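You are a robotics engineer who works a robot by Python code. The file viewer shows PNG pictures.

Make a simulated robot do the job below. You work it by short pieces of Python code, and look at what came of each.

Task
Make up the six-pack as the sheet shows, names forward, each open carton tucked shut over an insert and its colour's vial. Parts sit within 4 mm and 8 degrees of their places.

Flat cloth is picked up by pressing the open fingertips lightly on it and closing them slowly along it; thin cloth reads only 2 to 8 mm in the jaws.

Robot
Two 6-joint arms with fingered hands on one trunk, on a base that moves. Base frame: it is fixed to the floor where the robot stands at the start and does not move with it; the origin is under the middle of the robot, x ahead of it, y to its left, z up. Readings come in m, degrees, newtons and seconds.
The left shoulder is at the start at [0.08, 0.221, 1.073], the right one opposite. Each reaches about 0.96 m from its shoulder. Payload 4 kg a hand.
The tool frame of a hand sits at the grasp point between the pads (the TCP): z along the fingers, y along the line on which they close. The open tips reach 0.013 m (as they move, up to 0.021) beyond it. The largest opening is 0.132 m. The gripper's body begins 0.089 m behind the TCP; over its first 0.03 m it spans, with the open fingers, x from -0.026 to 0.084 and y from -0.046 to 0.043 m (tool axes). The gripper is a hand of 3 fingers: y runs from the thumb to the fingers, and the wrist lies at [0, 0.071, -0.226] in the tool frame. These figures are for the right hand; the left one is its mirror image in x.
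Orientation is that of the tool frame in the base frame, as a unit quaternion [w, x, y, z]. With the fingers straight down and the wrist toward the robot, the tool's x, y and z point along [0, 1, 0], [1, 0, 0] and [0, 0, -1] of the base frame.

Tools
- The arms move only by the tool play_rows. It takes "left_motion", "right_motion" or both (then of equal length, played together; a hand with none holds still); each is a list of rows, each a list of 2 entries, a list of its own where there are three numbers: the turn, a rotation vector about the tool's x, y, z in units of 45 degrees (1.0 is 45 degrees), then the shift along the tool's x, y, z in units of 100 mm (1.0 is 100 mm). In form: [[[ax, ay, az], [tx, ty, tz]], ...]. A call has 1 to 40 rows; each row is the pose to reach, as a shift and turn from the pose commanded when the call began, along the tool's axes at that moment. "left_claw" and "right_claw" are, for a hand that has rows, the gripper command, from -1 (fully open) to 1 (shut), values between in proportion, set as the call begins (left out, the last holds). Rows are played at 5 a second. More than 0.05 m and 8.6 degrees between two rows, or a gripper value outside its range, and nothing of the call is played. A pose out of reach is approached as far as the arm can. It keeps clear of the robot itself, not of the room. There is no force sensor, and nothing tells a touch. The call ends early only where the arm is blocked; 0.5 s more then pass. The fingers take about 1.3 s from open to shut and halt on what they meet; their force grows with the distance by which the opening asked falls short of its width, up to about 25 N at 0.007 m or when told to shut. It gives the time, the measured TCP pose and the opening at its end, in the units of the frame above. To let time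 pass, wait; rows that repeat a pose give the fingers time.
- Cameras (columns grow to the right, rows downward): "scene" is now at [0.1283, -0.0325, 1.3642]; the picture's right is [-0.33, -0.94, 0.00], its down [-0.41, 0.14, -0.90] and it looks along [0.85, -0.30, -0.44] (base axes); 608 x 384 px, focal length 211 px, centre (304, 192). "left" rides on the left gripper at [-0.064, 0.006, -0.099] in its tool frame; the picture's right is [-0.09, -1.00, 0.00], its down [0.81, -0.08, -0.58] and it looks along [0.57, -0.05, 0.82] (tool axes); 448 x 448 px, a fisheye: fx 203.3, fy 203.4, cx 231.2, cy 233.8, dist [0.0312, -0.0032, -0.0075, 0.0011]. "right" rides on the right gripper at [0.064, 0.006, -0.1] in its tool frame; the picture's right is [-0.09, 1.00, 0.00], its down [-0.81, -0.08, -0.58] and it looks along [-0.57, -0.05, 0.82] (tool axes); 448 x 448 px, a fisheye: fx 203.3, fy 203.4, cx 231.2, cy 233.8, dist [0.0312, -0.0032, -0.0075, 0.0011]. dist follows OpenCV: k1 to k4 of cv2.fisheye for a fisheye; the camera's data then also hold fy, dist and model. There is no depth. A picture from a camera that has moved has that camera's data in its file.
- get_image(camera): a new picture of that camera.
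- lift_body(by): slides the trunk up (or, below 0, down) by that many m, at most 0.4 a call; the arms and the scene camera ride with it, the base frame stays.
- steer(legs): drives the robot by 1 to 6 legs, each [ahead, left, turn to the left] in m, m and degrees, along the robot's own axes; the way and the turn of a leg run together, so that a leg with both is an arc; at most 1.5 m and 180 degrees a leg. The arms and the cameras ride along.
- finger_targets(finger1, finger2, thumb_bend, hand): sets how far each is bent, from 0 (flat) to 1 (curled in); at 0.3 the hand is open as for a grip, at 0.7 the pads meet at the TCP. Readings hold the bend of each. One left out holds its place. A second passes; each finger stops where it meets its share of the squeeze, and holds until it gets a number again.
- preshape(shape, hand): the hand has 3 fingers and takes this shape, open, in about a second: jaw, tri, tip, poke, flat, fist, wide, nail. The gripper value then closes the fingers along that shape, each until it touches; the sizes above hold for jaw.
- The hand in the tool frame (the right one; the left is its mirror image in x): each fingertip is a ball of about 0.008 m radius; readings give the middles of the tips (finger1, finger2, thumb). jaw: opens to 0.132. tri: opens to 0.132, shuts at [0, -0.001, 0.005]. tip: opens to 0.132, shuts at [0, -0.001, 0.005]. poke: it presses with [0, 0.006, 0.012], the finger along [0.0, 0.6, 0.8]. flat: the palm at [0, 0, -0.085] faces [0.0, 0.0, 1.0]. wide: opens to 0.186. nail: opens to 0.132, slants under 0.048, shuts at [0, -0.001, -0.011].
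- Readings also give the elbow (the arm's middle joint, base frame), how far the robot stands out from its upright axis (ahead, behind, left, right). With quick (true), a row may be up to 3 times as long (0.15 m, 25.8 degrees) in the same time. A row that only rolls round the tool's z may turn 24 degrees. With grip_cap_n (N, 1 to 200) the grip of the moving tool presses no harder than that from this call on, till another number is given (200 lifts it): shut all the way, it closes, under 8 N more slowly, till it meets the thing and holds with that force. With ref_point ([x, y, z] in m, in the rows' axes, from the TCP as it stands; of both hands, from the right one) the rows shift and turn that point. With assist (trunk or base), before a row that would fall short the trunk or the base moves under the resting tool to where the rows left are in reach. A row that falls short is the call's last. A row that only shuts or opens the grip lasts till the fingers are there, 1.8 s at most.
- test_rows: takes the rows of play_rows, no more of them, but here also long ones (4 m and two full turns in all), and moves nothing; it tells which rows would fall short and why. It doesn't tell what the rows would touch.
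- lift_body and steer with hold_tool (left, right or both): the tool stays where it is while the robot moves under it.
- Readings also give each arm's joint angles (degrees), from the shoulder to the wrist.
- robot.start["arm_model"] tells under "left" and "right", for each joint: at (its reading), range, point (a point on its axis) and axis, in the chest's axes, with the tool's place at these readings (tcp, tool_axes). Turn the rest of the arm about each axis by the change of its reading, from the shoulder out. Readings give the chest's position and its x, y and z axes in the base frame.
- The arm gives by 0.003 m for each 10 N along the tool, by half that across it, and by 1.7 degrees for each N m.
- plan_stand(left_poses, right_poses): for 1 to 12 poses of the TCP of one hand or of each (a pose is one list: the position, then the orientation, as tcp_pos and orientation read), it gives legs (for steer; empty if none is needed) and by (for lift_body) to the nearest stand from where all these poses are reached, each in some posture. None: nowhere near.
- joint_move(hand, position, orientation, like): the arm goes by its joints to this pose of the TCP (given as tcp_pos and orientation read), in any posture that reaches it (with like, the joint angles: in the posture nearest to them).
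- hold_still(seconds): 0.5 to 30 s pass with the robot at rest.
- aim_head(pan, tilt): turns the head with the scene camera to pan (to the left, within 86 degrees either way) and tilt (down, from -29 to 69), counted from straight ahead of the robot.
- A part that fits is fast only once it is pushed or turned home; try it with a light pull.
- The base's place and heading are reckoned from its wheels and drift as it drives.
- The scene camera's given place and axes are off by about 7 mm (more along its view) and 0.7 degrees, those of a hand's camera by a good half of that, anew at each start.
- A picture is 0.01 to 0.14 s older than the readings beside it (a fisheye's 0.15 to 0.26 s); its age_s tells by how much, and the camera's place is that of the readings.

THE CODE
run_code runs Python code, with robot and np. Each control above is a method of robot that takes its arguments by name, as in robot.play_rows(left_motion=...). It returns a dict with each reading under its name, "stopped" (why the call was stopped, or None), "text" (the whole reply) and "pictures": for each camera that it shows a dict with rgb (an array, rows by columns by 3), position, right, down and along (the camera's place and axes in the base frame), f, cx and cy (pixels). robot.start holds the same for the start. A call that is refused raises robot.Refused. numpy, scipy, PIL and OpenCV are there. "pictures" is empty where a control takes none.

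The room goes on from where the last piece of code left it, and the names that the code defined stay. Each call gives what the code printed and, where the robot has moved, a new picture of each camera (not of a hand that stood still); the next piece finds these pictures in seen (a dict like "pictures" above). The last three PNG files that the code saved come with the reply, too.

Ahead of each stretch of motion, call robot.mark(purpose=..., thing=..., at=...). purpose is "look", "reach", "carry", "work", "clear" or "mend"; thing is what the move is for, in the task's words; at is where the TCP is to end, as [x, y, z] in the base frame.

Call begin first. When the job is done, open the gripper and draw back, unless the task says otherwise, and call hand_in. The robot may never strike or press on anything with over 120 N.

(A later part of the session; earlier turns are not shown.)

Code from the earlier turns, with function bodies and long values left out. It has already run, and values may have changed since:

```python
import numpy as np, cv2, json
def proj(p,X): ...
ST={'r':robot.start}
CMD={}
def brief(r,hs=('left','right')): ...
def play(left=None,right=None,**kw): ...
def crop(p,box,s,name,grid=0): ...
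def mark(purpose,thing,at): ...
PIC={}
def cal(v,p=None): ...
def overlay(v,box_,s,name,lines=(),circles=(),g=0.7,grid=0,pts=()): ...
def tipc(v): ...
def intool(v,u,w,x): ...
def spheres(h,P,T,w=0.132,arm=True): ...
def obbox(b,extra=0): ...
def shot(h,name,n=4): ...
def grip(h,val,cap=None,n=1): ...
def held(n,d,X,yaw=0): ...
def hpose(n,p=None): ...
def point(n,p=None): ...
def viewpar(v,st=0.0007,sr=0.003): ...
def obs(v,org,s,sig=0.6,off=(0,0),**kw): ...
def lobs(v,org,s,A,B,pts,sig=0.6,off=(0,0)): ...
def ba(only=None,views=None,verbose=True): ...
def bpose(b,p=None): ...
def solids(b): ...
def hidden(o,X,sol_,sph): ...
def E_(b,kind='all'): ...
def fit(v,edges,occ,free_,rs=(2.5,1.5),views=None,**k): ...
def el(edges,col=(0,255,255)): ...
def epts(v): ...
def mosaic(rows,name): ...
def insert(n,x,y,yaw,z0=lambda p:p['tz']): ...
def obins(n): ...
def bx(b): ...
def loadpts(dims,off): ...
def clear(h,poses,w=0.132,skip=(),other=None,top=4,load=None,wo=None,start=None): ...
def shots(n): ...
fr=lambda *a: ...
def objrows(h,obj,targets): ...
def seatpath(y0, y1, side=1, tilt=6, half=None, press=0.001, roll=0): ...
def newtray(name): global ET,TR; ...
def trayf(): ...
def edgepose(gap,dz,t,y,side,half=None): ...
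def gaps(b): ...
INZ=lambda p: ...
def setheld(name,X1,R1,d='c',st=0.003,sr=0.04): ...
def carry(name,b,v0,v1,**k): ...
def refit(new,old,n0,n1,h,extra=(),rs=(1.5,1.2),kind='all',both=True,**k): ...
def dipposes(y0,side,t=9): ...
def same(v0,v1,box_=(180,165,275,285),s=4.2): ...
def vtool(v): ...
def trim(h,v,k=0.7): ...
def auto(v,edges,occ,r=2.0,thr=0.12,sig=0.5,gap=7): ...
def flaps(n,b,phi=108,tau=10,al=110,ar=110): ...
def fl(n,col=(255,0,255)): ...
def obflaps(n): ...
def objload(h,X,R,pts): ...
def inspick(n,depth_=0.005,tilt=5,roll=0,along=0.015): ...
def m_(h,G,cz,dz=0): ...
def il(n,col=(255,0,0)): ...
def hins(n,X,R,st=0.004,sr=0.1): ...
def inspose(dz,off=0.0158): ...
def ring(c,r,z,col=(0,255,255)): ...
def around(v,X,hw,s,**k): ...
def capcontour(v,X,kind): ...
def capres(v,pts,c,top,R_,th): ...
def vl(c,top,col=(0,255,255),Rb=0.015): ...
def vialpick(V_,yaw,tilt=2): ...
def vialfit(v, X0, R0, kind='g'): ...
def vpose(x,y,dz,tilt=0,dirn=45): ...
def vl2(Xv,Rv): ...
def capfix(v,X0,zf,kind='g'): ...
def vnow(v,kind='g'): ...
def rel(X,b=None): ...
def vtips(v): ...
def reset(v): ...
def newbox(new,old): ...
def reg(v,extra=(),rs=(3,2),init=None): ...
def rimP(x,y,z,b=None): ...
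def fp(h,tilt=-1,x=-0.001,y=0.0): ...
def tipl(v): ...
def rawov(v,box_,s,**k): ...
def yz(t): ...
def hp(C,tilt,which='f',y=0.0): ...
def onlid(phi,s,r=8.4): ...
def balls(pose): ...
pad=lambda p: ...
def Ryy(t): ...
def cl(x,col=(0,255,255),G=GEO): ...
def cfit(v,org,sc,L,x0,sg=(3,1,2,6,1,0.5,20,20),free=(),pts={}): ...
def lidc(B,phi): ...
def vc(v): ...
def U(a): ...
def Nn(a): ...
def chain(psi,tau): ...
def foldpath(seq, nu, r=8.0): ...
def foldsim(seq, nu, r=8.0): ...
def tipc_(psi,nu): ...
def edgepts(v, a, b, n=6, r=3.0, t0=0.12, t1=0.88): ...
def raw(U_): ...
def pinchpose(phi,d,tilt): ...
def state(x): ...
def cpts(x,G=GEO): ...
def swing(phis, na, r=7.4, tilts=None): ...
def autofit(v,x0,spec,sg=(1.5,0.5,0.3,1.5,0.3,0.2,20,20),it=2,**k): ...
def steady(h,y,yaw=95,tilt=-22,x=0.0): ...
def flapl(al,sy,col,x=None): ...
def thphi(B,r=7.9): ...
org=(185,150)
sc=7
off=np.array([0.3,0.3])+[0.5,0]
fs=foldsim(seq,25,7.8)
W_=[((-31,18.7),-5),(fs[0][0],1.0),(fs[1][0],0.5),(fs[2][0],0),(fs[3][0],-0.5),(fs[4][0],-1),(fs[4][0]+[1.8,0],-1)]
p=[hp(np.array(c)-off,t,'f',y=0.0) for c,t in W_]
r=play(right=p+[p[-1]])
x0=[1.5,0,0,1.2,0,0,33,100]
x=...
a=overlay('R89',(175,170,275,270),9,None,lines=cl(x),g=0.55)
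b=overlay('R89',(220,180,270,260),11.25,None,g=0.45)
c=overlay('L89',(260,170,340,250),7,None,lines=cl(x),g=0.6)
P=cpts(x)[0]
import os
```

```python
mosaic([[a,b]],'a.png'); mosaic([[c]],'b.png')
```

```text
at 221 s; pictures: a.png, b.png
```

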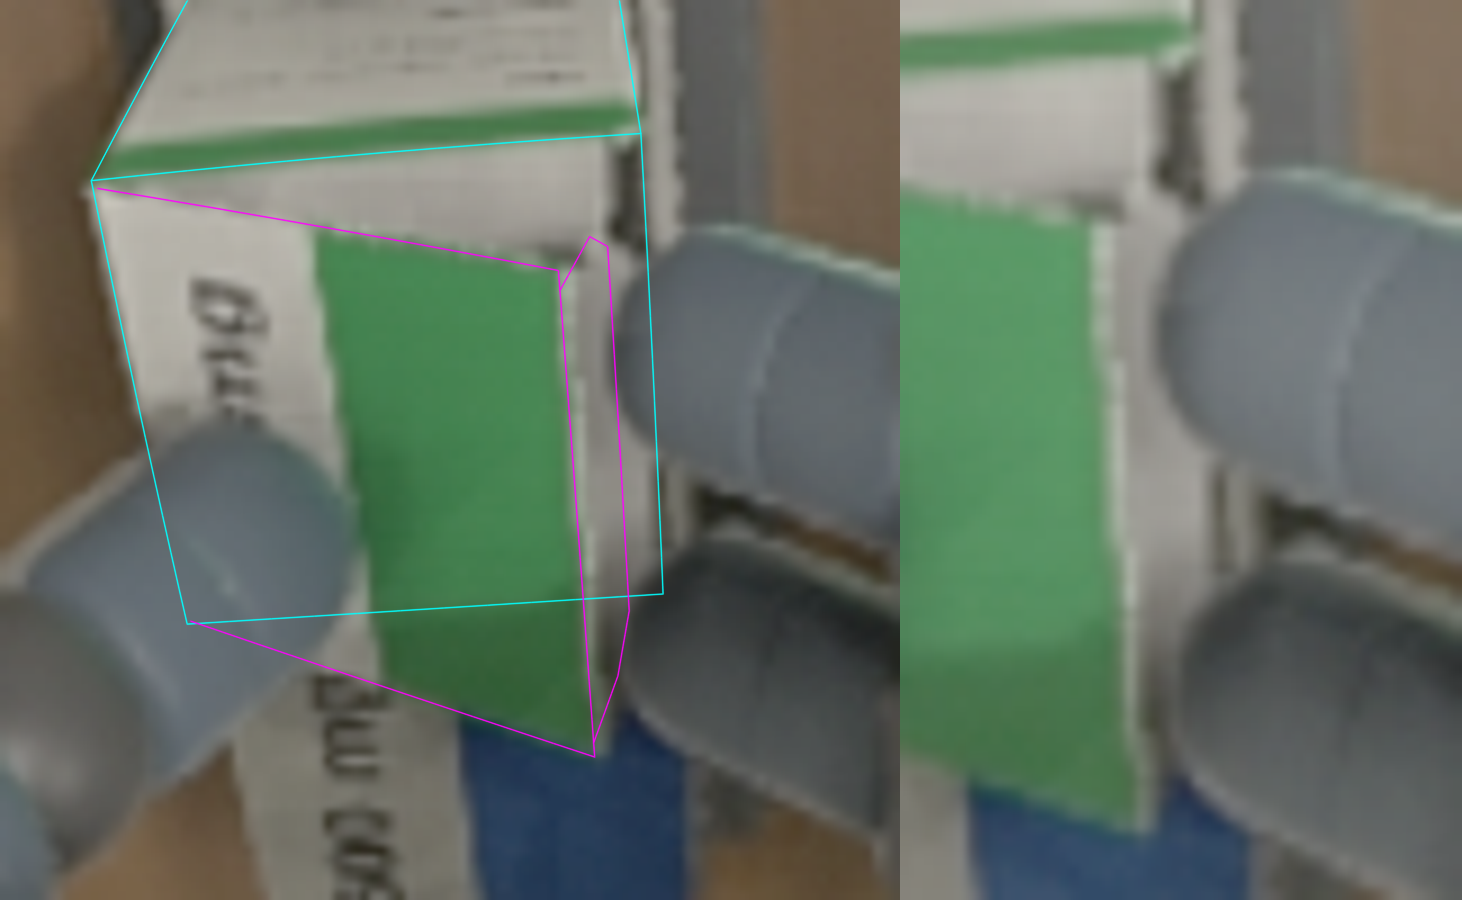

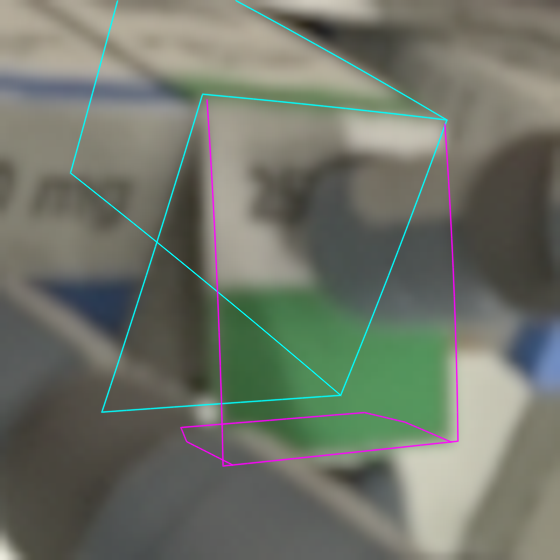

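```python
c0=balls(CMD['right'])[0]; print(c0)
W_=[(c0+[1.0,-1.6],-3),(c0+[1.0,-3.5],-5),(c0+[0.8,-5.3],-7),(c0+[0.6,-6.8],-8.5)]
p=[hp(c,t,'f',y=-0.0005) for c,t in W_]
for q in p: print(balls(q), round(thphi(balls(q)[1]+[-1.2,0],8.8),1))
mark('work','green carton tuck flap',p[-1][0])
r=play(right=p+[p[-1]])
shots(90); reg('R90')
print([rel(t) for t in vtips('R90')], r['right_fingertips'])
x0=[2,0,0,1.5,0,0,21,104]
a=overlay('R90',(175,170,275,270),9,None,lines=cl(x0),g=0.55)
b=overlay('R90',(220,175,270,255),11.25,None,g=0.45)
c=overlay('L90',(260,170,340,250),7,None,g=0.6)
mosaic([[a,b]],'a.png'); mosaic([[c]],'b.png')
```

```text
[-21.8  14.5]
[array([-20.8,  12.9]), array([13.3, 15.6])] 35.3
[array([-20.8,  11. ]), array([13.2, 14.9])] 32.6
[array([-21. ,   9.2]), array([12.8, 14.3])] 29.4
[array([-21.2,   7.7]), array([12.5, 13.6])] 26.0
t 221.9 stopped None chest [0.2779, -0.0041, 1.4708]
  right [ 0.4015 -0.0966  0.9108] err mm [-2.2  1.8  0.9] deg 0.3 w 0.0166 q [-29.9, -20.1, 0.0, 119.5, -25.9, -57.8, -144.4]
R90 t0=-3.0(0.2) r0=0.2(0.1) t1=-0.2(0.3) r1=0.9(0.1) t2=0.1(0.2) r2=0.2(0.1)
[array([-22. , -12.2,   8.6]), array([-21.6,  12.2,   9.3]), array([11.7,  0. , 14.4])] [[0.0125, 0.017, 0.0054], [-0.0119, 0.0165, 0.0048], [0.0002, -0.0172, 0.0041]]
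at 222 s; pictures: scene, right, a.png, b.png
```

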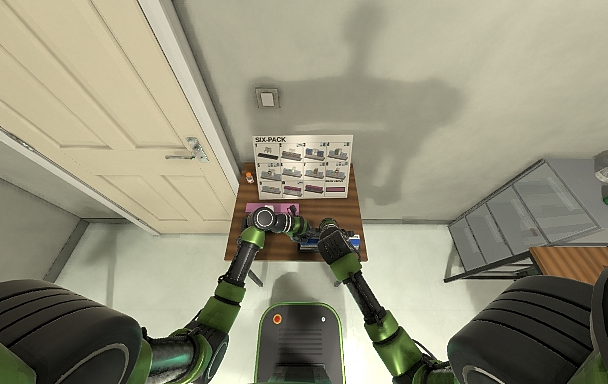

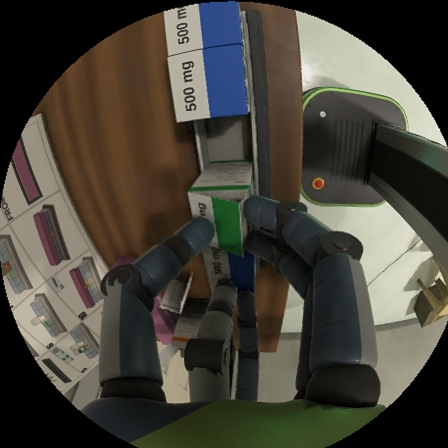

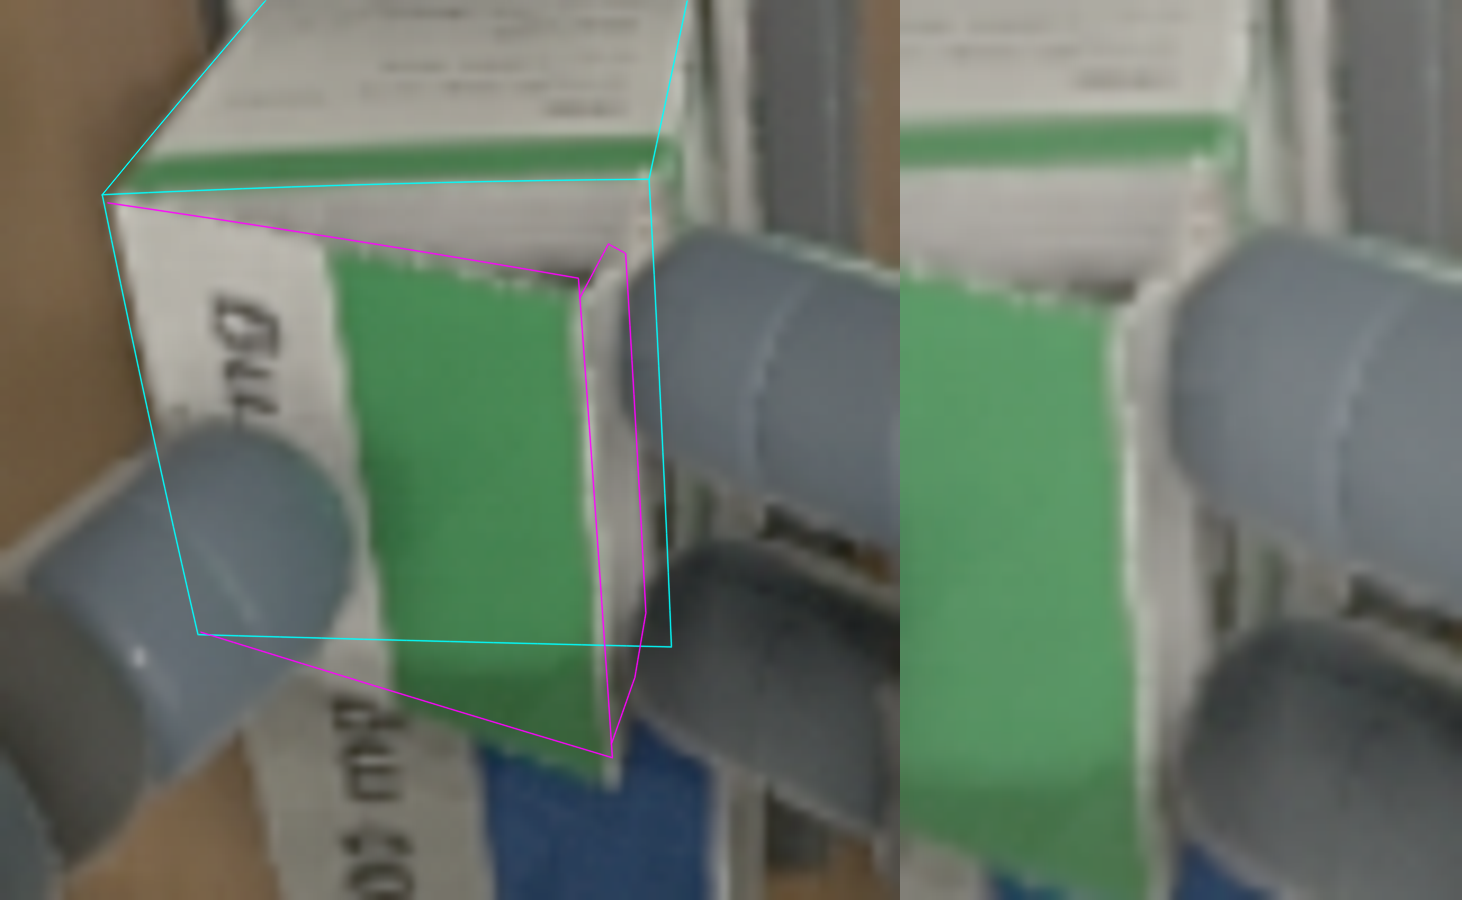

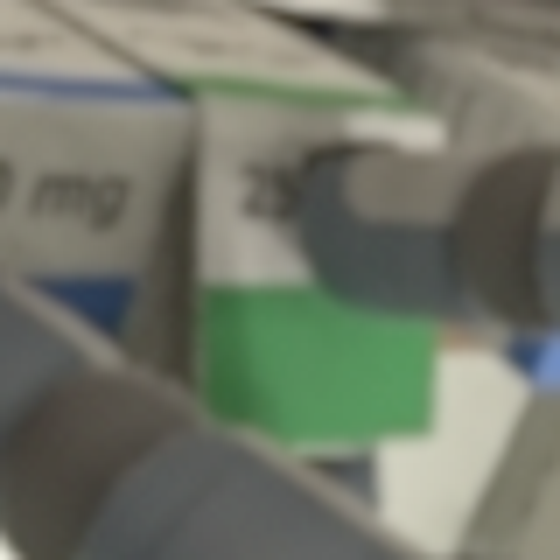

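```python
print(rel(cal('R90')['position']))
x,B=cfit('R90',(175,170),9,{'BRT-FRT':[(140,194),(380,184),(630,177)],'FRT-FRB':[(668,160)],'FRT-FLT':[(662,200),(672,510),(674,540)],'eL-eR':[(570,310),(585,520),(604,760)],'hR-eR':[(130,206),(325,246),(540,288)],'hR-hL':[(118,230),(150,420)],'tL-tR':[(639,480),(643,540)]},[1.5,0,0,1,0,0,26,104],sg=(3,1,0.7,1.5,1,0.5,20,20))
XC=x
P=cpts(x)[0]; print({k:rel(P[k]) for k in('eR','tR','hR','FRT')})
a=overlay('R90',(175,170,275,270),9,None,lines=cl(x),g=0.55)
reg('L90',init='L89')
c=overlay('L90',(260,170,340,250),9,None,lines=cl(x),g=0.6)
mosaic([[a,c]],'a.png')
```

```text
[-26.1 -65.9 110.3]
dx=1.4(0.2) dy=-0.2(0.3) dz=0.5(0.6) pitch=0.4(1.0) yaw=-0.3(0.4) roll=0.1(0.5) phi=25.4(1.0) tau=104.2(1.3) {}
balls in carton frame [[-23.4, -12.3, 8.0], [-23.2, 12.1, 8.6], [10.2, 0.4, 14.1]]
{'eR': array([-13.4, -18.7,  16.6]), 'tR': array([-15.7, -14.6,   5. ]), 'hR': array([ 19.7, -19. ,   0.6]), 'FRT': array([-17.7, -19.1,   0.6])}
L90 t0=-1.2(0.3) r0=0.0(0.1) t1=-0.3(0.3) r1=0.1(0.1) t2=0.1(0.3) r2=-0.2(0.1)
at 222 s; pictures: a.png
```

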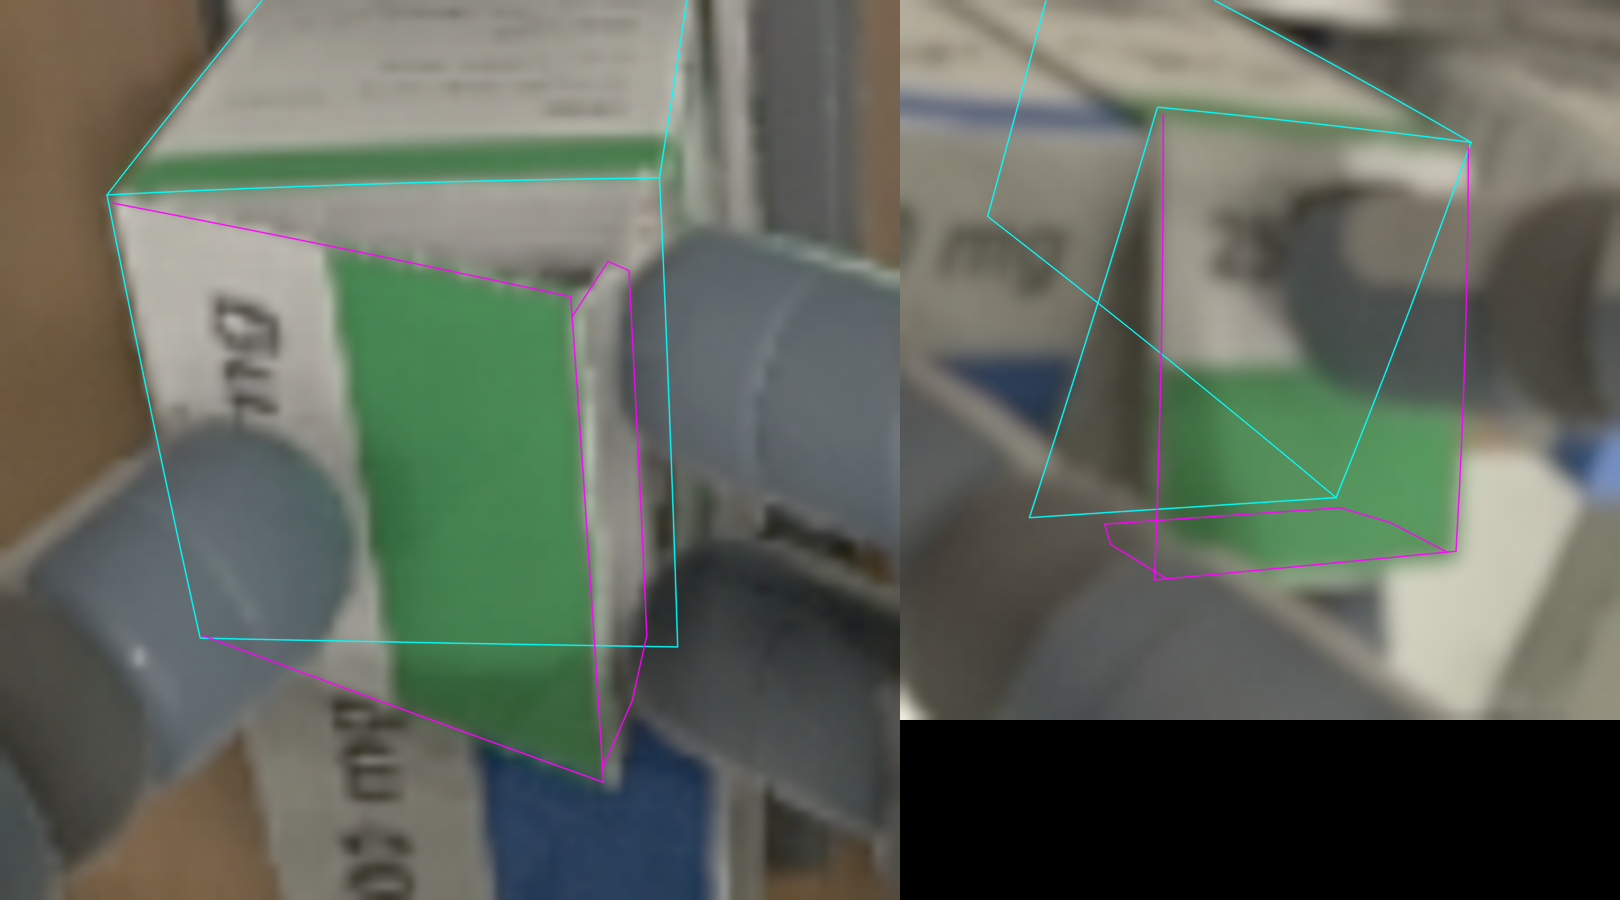

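```python
c0=balls(CMD['right'])[0]; print(c0)
W_=[(c0+[0.1,-0.8],-8),(c0+[0.1,-1.5],-7.3),(c0+[0,-2.0],-6.3),(c0+[-0.3,-2.1],-5.3)]
p=[hp(c,t,'f',y=-0.0005) for c,t in W_]
t0=balls(CMD['right'])[1]
for q in p: print(balls(q), round(thphi(balls(q)[1]-t0+[10.2,14.1],8.9),1))
mark('work','green carton tuck flap',p[-1][0])
r=play(right=p+[p[-1]])
shots(91); reg('R91')
print([rel(t) for t in vtips('R91')], r['right_fingertips'])
x0=[2,0,0,1.5,0,0,10,100]
a=overlay('R91',(175,170,275,270),9,None,lines=cl(x0),g=0.55)
b=overlay('R91',(220,175,270,255),11.25,None,g=0.45)
c=overlay('L91',(260,170,340,250),7,None,g=0.6)
mosaic([[a,b]],'a.png'); mosaic([[c]],'b.png')
```

```text
[-21.2   7.7]
[array([-21.1,   6.9]), array([12.6, 12.6])] 21.5
[array([-21.1,   6.2]), array([12.7, 11.4])] 16.1
[array([-21.2,   5.7]), array([12.7, 10.3])] 10.2
[array([-21.5,   5.6]), array([12.5,  9.7])] 6.5
t 223.4 stopped None chest [0.2782, -0.0041, 1.4712]
  right [ 0.4022 -0.0959  0.9099] err mm [-1.6  2.5  3. ] deg 0.4 w 0.0183 q [-28.4, -18.6, 0.0, 118.9, -22.8, -60.3, -147.2]
R91 t0=-0.9(0.3) r0=-0.1(0.1) t1=-0.3(0.3) r1=-0.2(0.1) t2=0.5(0.2) r2=0.5(0.1)
[array([-23.3, -11.8,   7.7]), array([-23.5,  12.3,   7.8]), array([10.8,  0.4, 12.4])] [[0.0125, 0.017, 0.0054], [-0.0116, 0.0176, 0.0055], [-0.0003, -0.0172, 0.0042]]
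at 223 s; pictures: scene, a.png, b.png
```

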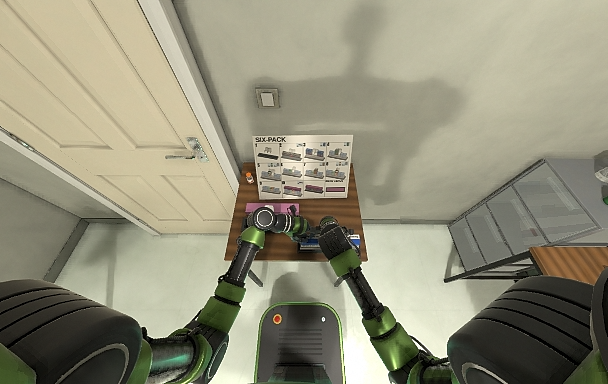

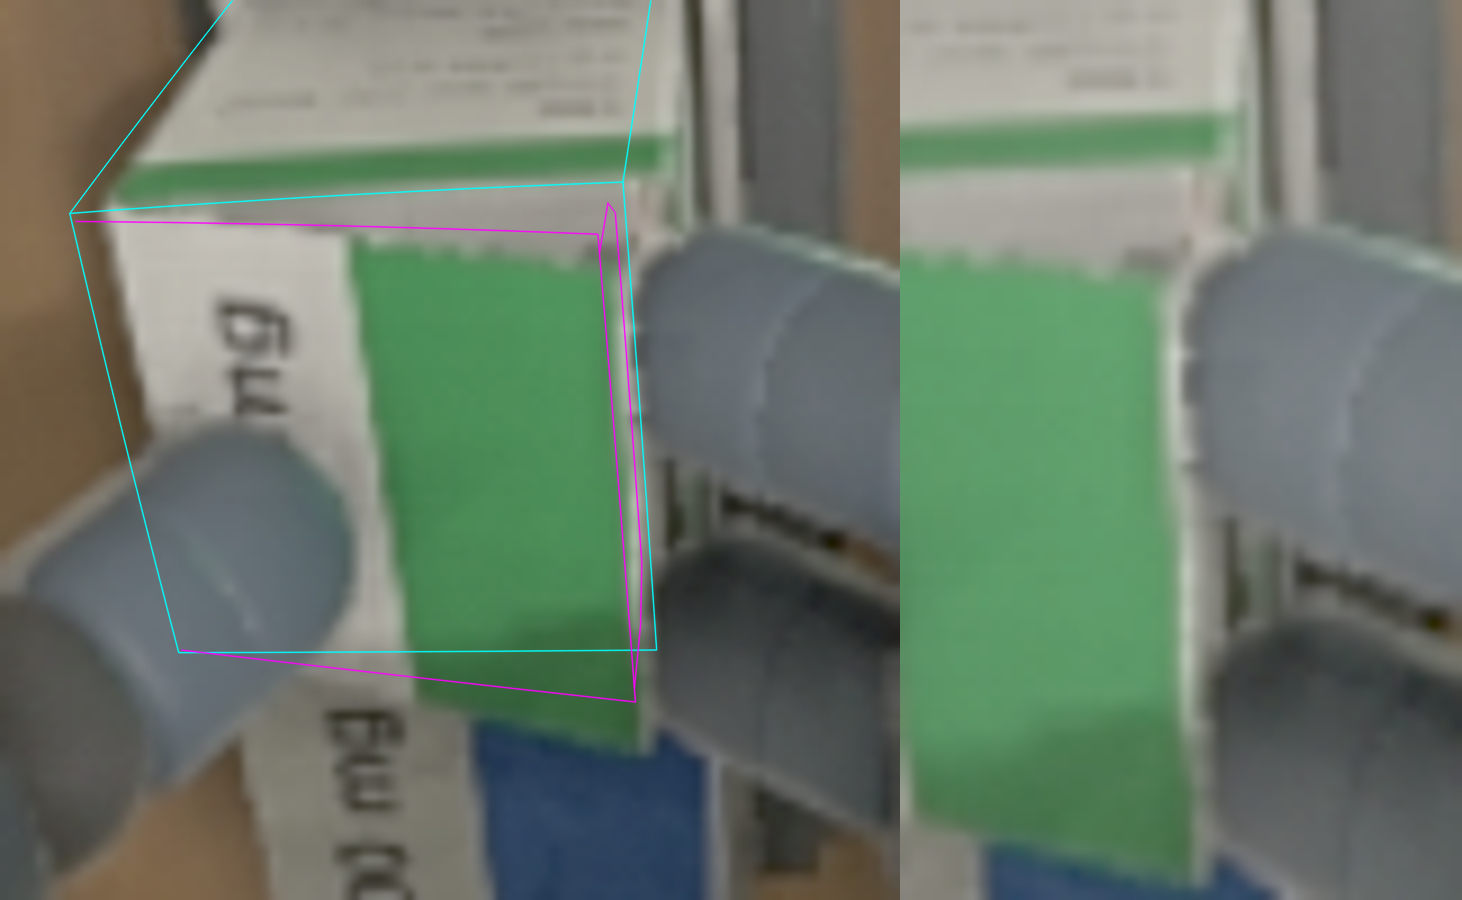

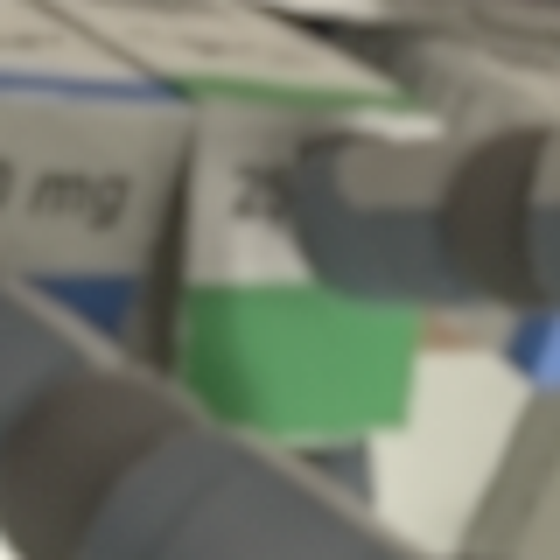

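```python
x,B=cfit('R91',(175,170),9,{'BRT-FRT':[(140,199),(380,186),(630,175)],'FRT-FRB':[(668,160)],'FRT-FLT':[(662,200),(689,480),(692,530)],'eL-eR':[(606,290),(622,520),(640,730)],'hR-eR':[(130,210),(345,235),(580,266)],'hR-hL':[(113,230),(147,420)]},[0,0,0,0,0,0,17,104],sg=(3,1,0.7,1.5,1,0.5,20,0.5))
XC=x
P=cpts(x)[0]; print({k:rel(P[k]) for k in('eR','tR','hR','FRT')}, rel(cal('R91')['position']))
a=overlay('R91',(225,180,270,255),12,None,lines=cl(x)+flapl(0,-1,(255,255,0),x)+flapl(0,1,(255,255,0),x),g=0.45)
b=overlay('R91',(225,180,270,255),12,None,g=0.45)
reg('L91',init='L90')
c=overlay('L91',(260,170,340,250),9,None,lines=cl(x),g=0.6)
mosaic([[a,b,c]],'a.png')
```

```text
dx=-0.7(0.2) dy=-0.8(0.3) dz=0.4(0.6) pitch=1.2(1.1) yaw=-0.0(0.4) roll=0.2(0.5) phi=20.7(1.1) tau=104.0(0.5) {'hR-hL': [-0.0, 1.0]}
balls in carton frame [[-22.6, -11.2, 6.8], [-23.0, 12.9, 6.9], [11.3, 1.3, 12.2]]
{'eR': array([-16.5, -19.3,  14. ]), 'tR': array([-18.1, -15.3,   2.3]), 'hR': array([ 17.7, -19.5,   0.3]), 'FRT': array([-19.7, -19.8,   0.7])} [-24.6 -66.4 109. ]
L91 t0=-1.0(0.3) r0=0.0(0.1) t1=-0.4(0.3) r1=0.0(0.1) t2=0.4(0.3) r2=-0.2(0.1)
at 223 s; pictures: a.png
```

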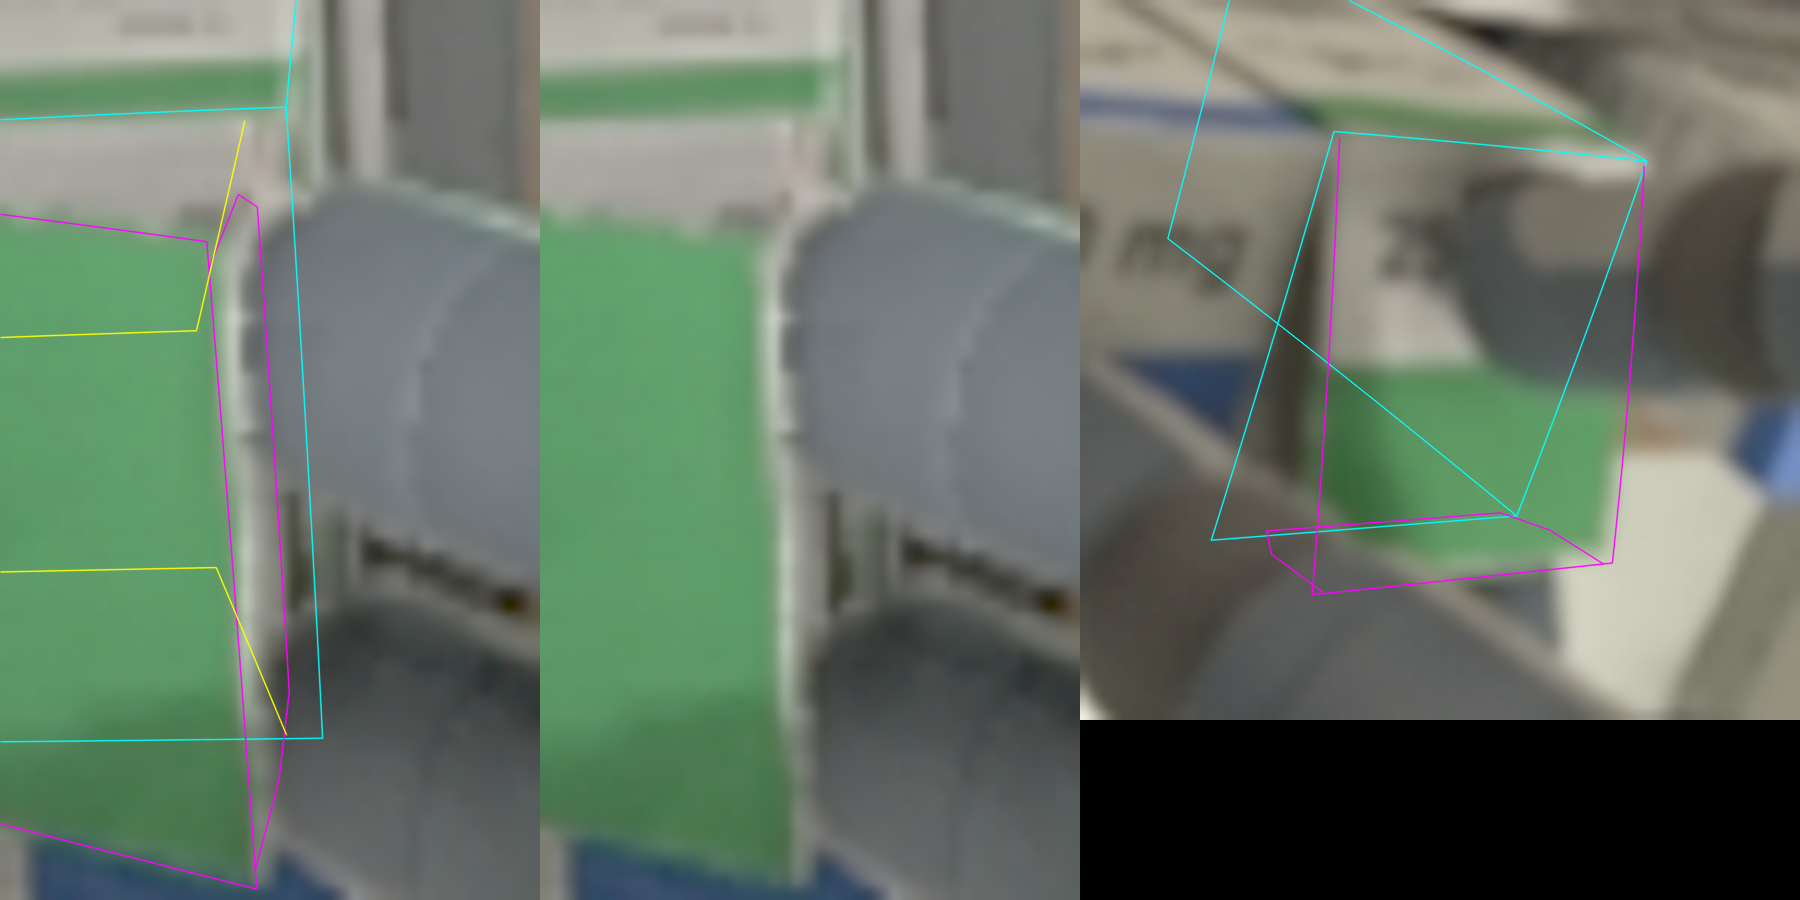

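```python
t0=balls(CMD['right'])[1]; print(t0)
W_=[(t0+[0,-0.1],-3.9),(t0+[-0.2,-0.3],-2.3)]
p=[hp(c,t,'th',y=-0.001) for c,t in W_]
for q in p: print(balls(q))
mark('work','green carton tuck flap',p[-1][0])
r=play(right=p+[p[-1]])
shots(92); reg('R92',init='R90')
print([rel(t) for t in vtips('R92')], r['right_fingertips'])
x0=[1,0,0,1,0,0,10,100]
a=overlay('R92',(175,170,275,270),9,None,lines=cl(x0),g=0.55)
b=overlay('R92',(220,175,270,255),11.25,None,g=0.45)
c=overlay('L92',(260,170,340,250),7,None,g=0.6)
mosaic([[a,b]],'a.png'); mosaic([[c]],'b.png')
```

```text
[12.5  9.7]
[array([-21.6,   6.4]), array([12.5,  9.6])]
[array([-21.8,   7.1]), array([12.3,  9.4])]
t 224.2 stopped None chest [0.2785, -0.0038, 1.4712]
  right [ 0.4034 -0.0965  0.9112] err mm [-0.4  2.4  3.6] deg 0.8 w 0.0177 q [-27.1, -16.9, 0.0, 118.6, -19.8, -63.4, -150.0]
R92 t0=-1.7(0.2) r0=0.3(0.1) t1=0.6(0.3) r1=0.1(0.1) t2=0.2(0.2) r2=-0.2(0.1)
[array([-20.6, -12.1,   9.1]), array([-21.2,  12. ,   9.1]), array([13.5,  0.7, 12.2])] [[0.0125, 0.017, 0.0054], [-0.0116, 0.0176, 0.0055], [-0.0003, -0.0172, 0.0042]]
at 224 s; pictures: scene, a.png, b.png
```

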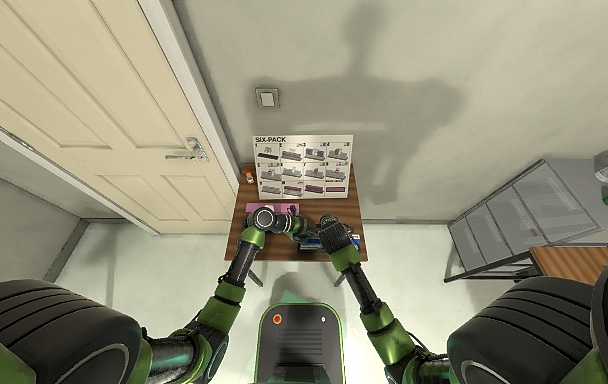

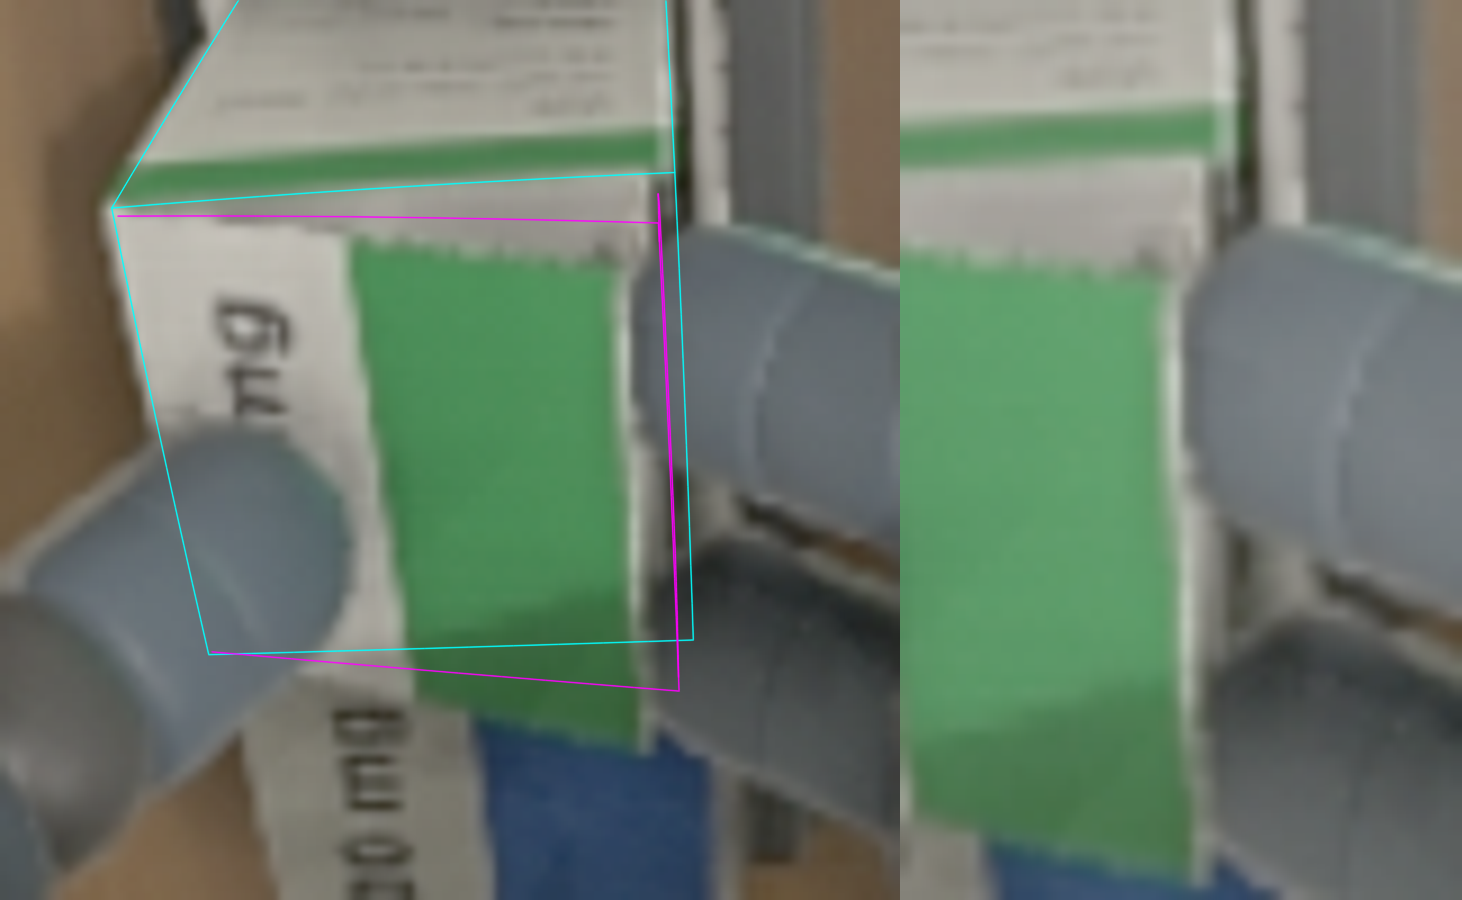

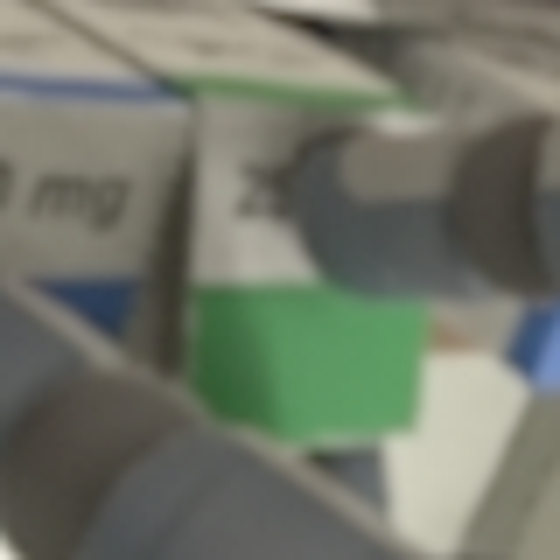

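```python
mark('work','green carton tuck flap',CMD['right'][0])
r=robot.finger_targets(finger1=0.642,finger2=0.642,hand='right'); ST['r']=r; brief(r,['right'])
shots(93); reg('R93',init='R92')
print([rel(t) for t in vtips('R93')], r['right_fingertips'], r['right_bend'])
a=overlay('R93',(175,170,275,270),9,None,g=0.55)
b=overlay('R93',(220,175,270,255),11.25,None,g=0.45)
c=overlay('L93',(260,170,340,250),7,None,g=0.6)
mosaic([[a,b]],'a.png'); mosaic([[c]],'b.png')
```

```text
t 225.0 stopped None chest [0.2783, -0.004, 1.4712]
  right [ 0.4037 -0.0982  0.911 ] err mm [-0.   0.7  3.4] deg 0.7 w 0.0223 q [-27.0, -16.9, 0.0, 118.5, -19.8, -63.5, -150.0]
R93 t0=-2.2(0.2) r0=0.2(0.1) t1=1.3(0.3) r1=0.4(0.1) t2=0.5(0.2) r2=-0.1(0.1)
[array([-20.5, -13. ,   9.1]), array([-21.7,  11.5,  10.2]), array([14.3, -1.2, 10.7])] [[0.0125, 0.017, 0.0054], [-0.012, 0.0182, 0.0043], [0.0007, -0.0178, 0.0053]] [0.64, 0.64, 0.65]
at 225 s; pictures: scene, right, a.png, b.png
```

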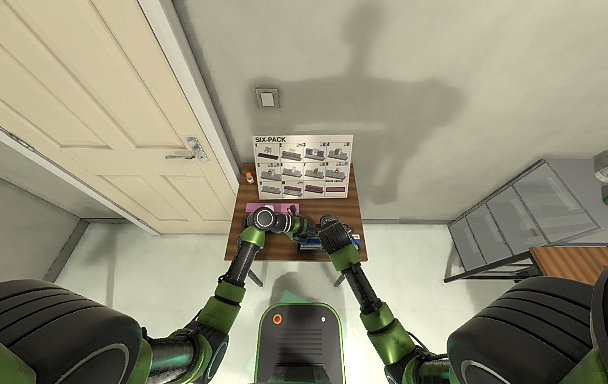

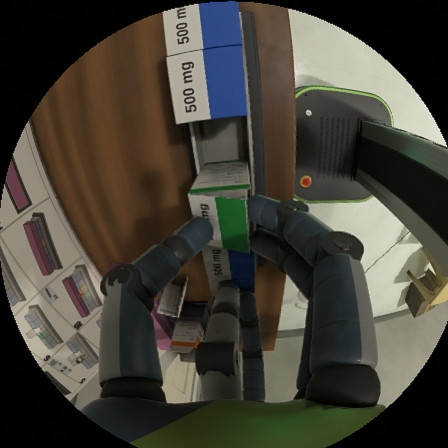

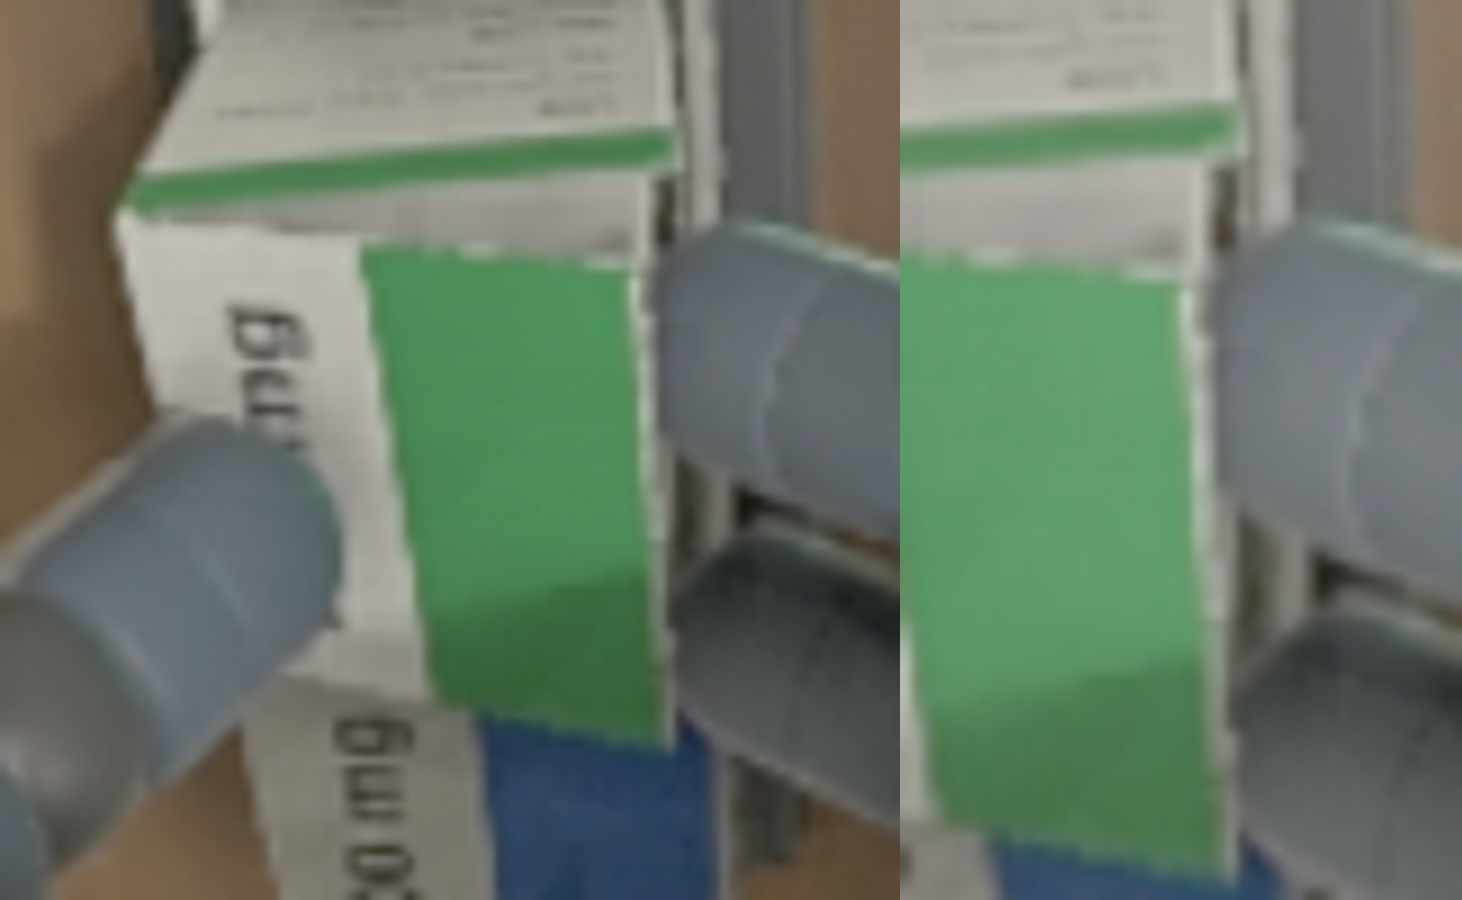

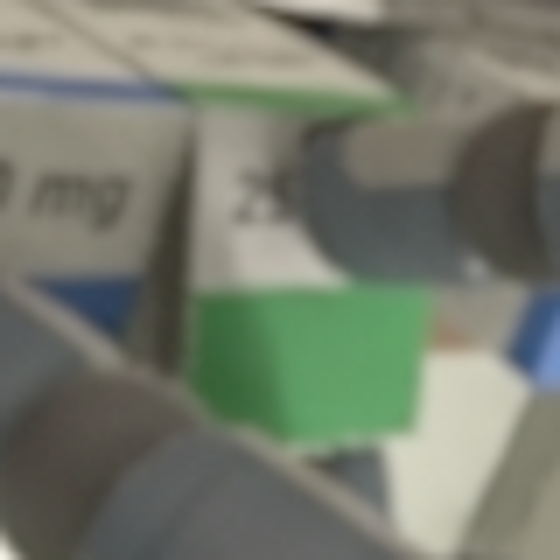

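```python
from scipy.ndimage import map_coordinates
def bandL(v):
    a=PIC[v]['rgb'].astype(float); g=a[...,1]-(a[...,0]+a[...,2])/2
    out=[]
    for c in range(292,304):
        rr=np.arange(178,194); w=np.clip(g[rr,c]-g[rr,c].min()-4,0,None); out.append((rr*w).sum()/w.sum())
    return np.mean(out)
def bandB(v):
    a=PIC[v]['rgb'].astype(float); g=a[...,2]-(a[...,0]+a[...,1])/2
    out=[]
    for c in range(262,278):
        rr=np.arange(175,190); w=np.clip(g[rr,c]-g[rr,c].min()-4,0,None); out.append((rr*w).sum()/w.sum())
    return np.mean(out)
pL=cal('L85'); dpx=proj(pL,rimP(0.0199,0.01,-0.0015))[0]-proj(pL,rimP(0.0189,0.01,-0.0015))[0]; print('px per mm',dpx)
for n in range(85,94): v=f'L{n}'; print(v,round(bandL(v),2),round(bandB(v),2),'dx',round((bandL(v)-bandL('L85'))/dpx[1],2))
import matplotlib
```

```text
px per mm [ 0.3884 -1.2515]
L85 182.78 182.65 dx -0.0
L86 182.36 182.57 dx 0.34
L87 188.22 182.6 dx -4.35
L88 184.55 182.81 dx -1.41
L89 182.92 182.87 dx -0.11
L90 182.34 182.63 dx 0.36
L91 182.43 182.55 dx 0.28
L92 182.31 182.74 dx 0.38
L93 183.34 182.71 dx -0.44
Traceback (most recent call last):
  File "code179", line 17, in <module>
    import matplotlib
ModuleNotFoundError: No module named 'matplotlib'
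at 225 s; pictures: none, as the robot has not moved
```

```python
def prof(v,r0,r1,c0=238,c1=262):
    a=PIC[v]['rgb'].astype(float)[r0:r1,c0:c1].mean(0); print(v,' '.join('%3d'%c for c in range(c0,c1))); print('   ',' '.join('%3d'%x for x in a.mean(1))); print('   ',' '.join('%3d'%x for x in a[:,1]-(a[:,0]+a[:,2])/2))
for v in('R89','R90','R91','R92','R93'): prof(v,224,227); print('cam',rel(cal(v)['position']))
mosaic([[overlay(v,(238,205,262,240),15,None,g=0.45,grid=4) for v in('R89','R90','R91','R92','R93')]],'a.png')
```

```text
R89 238 239 240 241 242 243 244 245 246 247 248 249 250 251 252 253 254 255 256 257 258 259 260 261
     65  97  85  84  84  83  85  87  86  53  27  49  51  31  15   8  12  18  18  20  27  37  39  38
     29  16   6   2   2   1   2   2   2   2   2   3   3   2   2   1   1   1   1   0   1   1   1   0
cam [-14.  -65.2 116. ]
R90 238 239 240 241 242 243 244 245 246 247 248 249 250 251 252 253 254 255 256 257 258 259 260 261
     47  62 110  89  80  81  81  83  56  38  26  18  39  39  29  23  33  45  43  42  45  46  40  38
     46  36  21   9   3   2   2   3   3   3   2   2   4   6   6   4   2   2   1   1   1   1   1   1
cam [-26.1 -65.9 110.3]
R91 238 239 240 241 242 243 244 245 246 247 248 249 250 251 252 253 254 255 256 257 258 259 260 261
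     51  50  51  50  49  50  65 124  88  62  43  16  26  34  27  22  36  15  17  26  31  29  39  37
     54  54  54  53  53  48  34  18   7   3   2   2   4   6   6   4   2   1   1   1   1   1   1   1
cam [-24.6 -66.4 109. ]
R92 238 239 240 241 242 243 244 245 246 247 248 249 250 251 252 253 254 255 256 257 258 259 260 261
     51  51  50  50  49  50  65 118  86  61  42  19  12  24  36  47  58  61  43  29  29  40  43  42
     54  54  53  53  51  46  33  17   6   2   2   1   2   2   3   2   3   2   2   1   1   1   0   0
cam [-16.3 -66.  110.7]
R93 238 239 240 241 242 243 244 245 246 247 248 249 250 251 252 253 254 255 256 257 258 259 260 261
     51  51  51  51  51  51  51  52  69  82  78  51  18  15  22  33  50  50  21   6  10  17  24  30
     54  54  55  54  54  53  52  46  33  18   7   3   2   2   2   2   2   1   1   1   0   1   1   0
cam [-15.4 -66.9 110.6]
at 225 s; pictures: a.png
```

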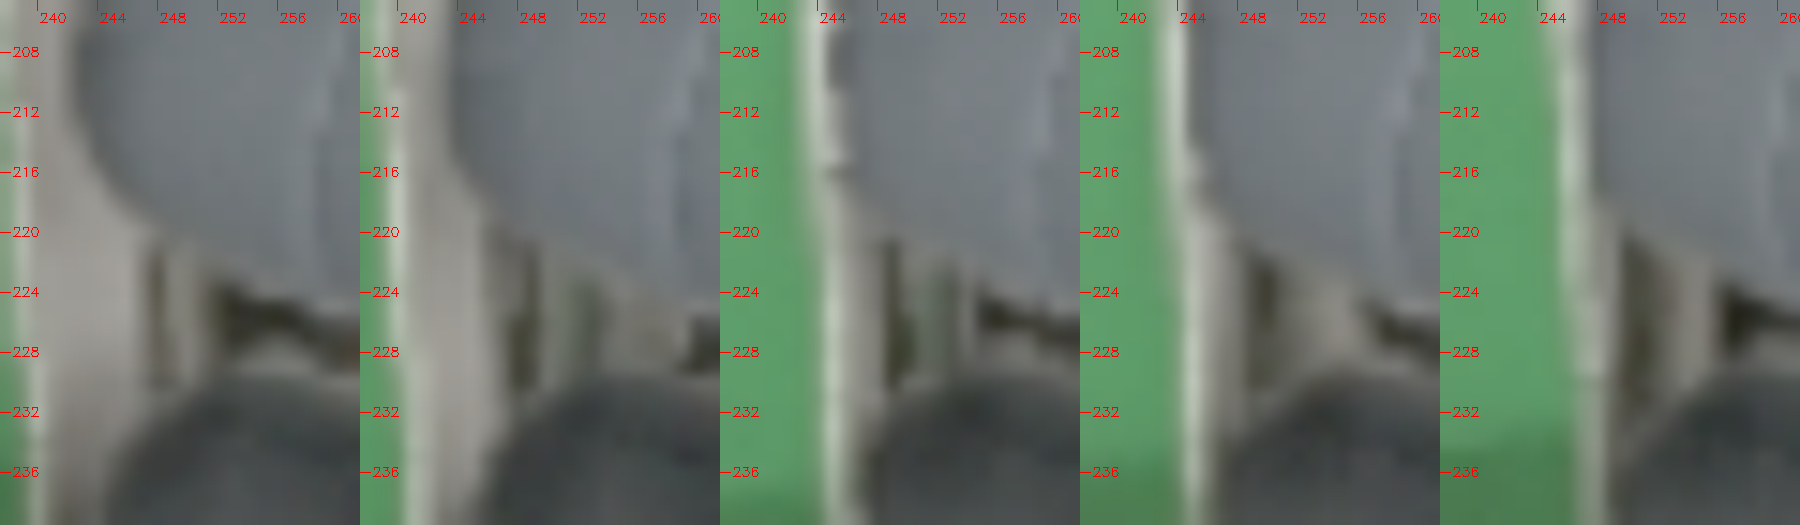

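```python
def enh(v,box,s,lo=0,hi=130,grid=4):
    a=PIC[v]['rgb'].astype(float); a=(np.clip((a-lo)/(hi-lo),0,1)**0.6*255).astype(np.uint8)
    return crop(a,box,s,None,grid)
mosaic([[enh(v,(236,180,266,256),14) for v in('R90','R91','R92','R93')]],'a.png')
```

```text
at 225 s; pictures: a.png
```

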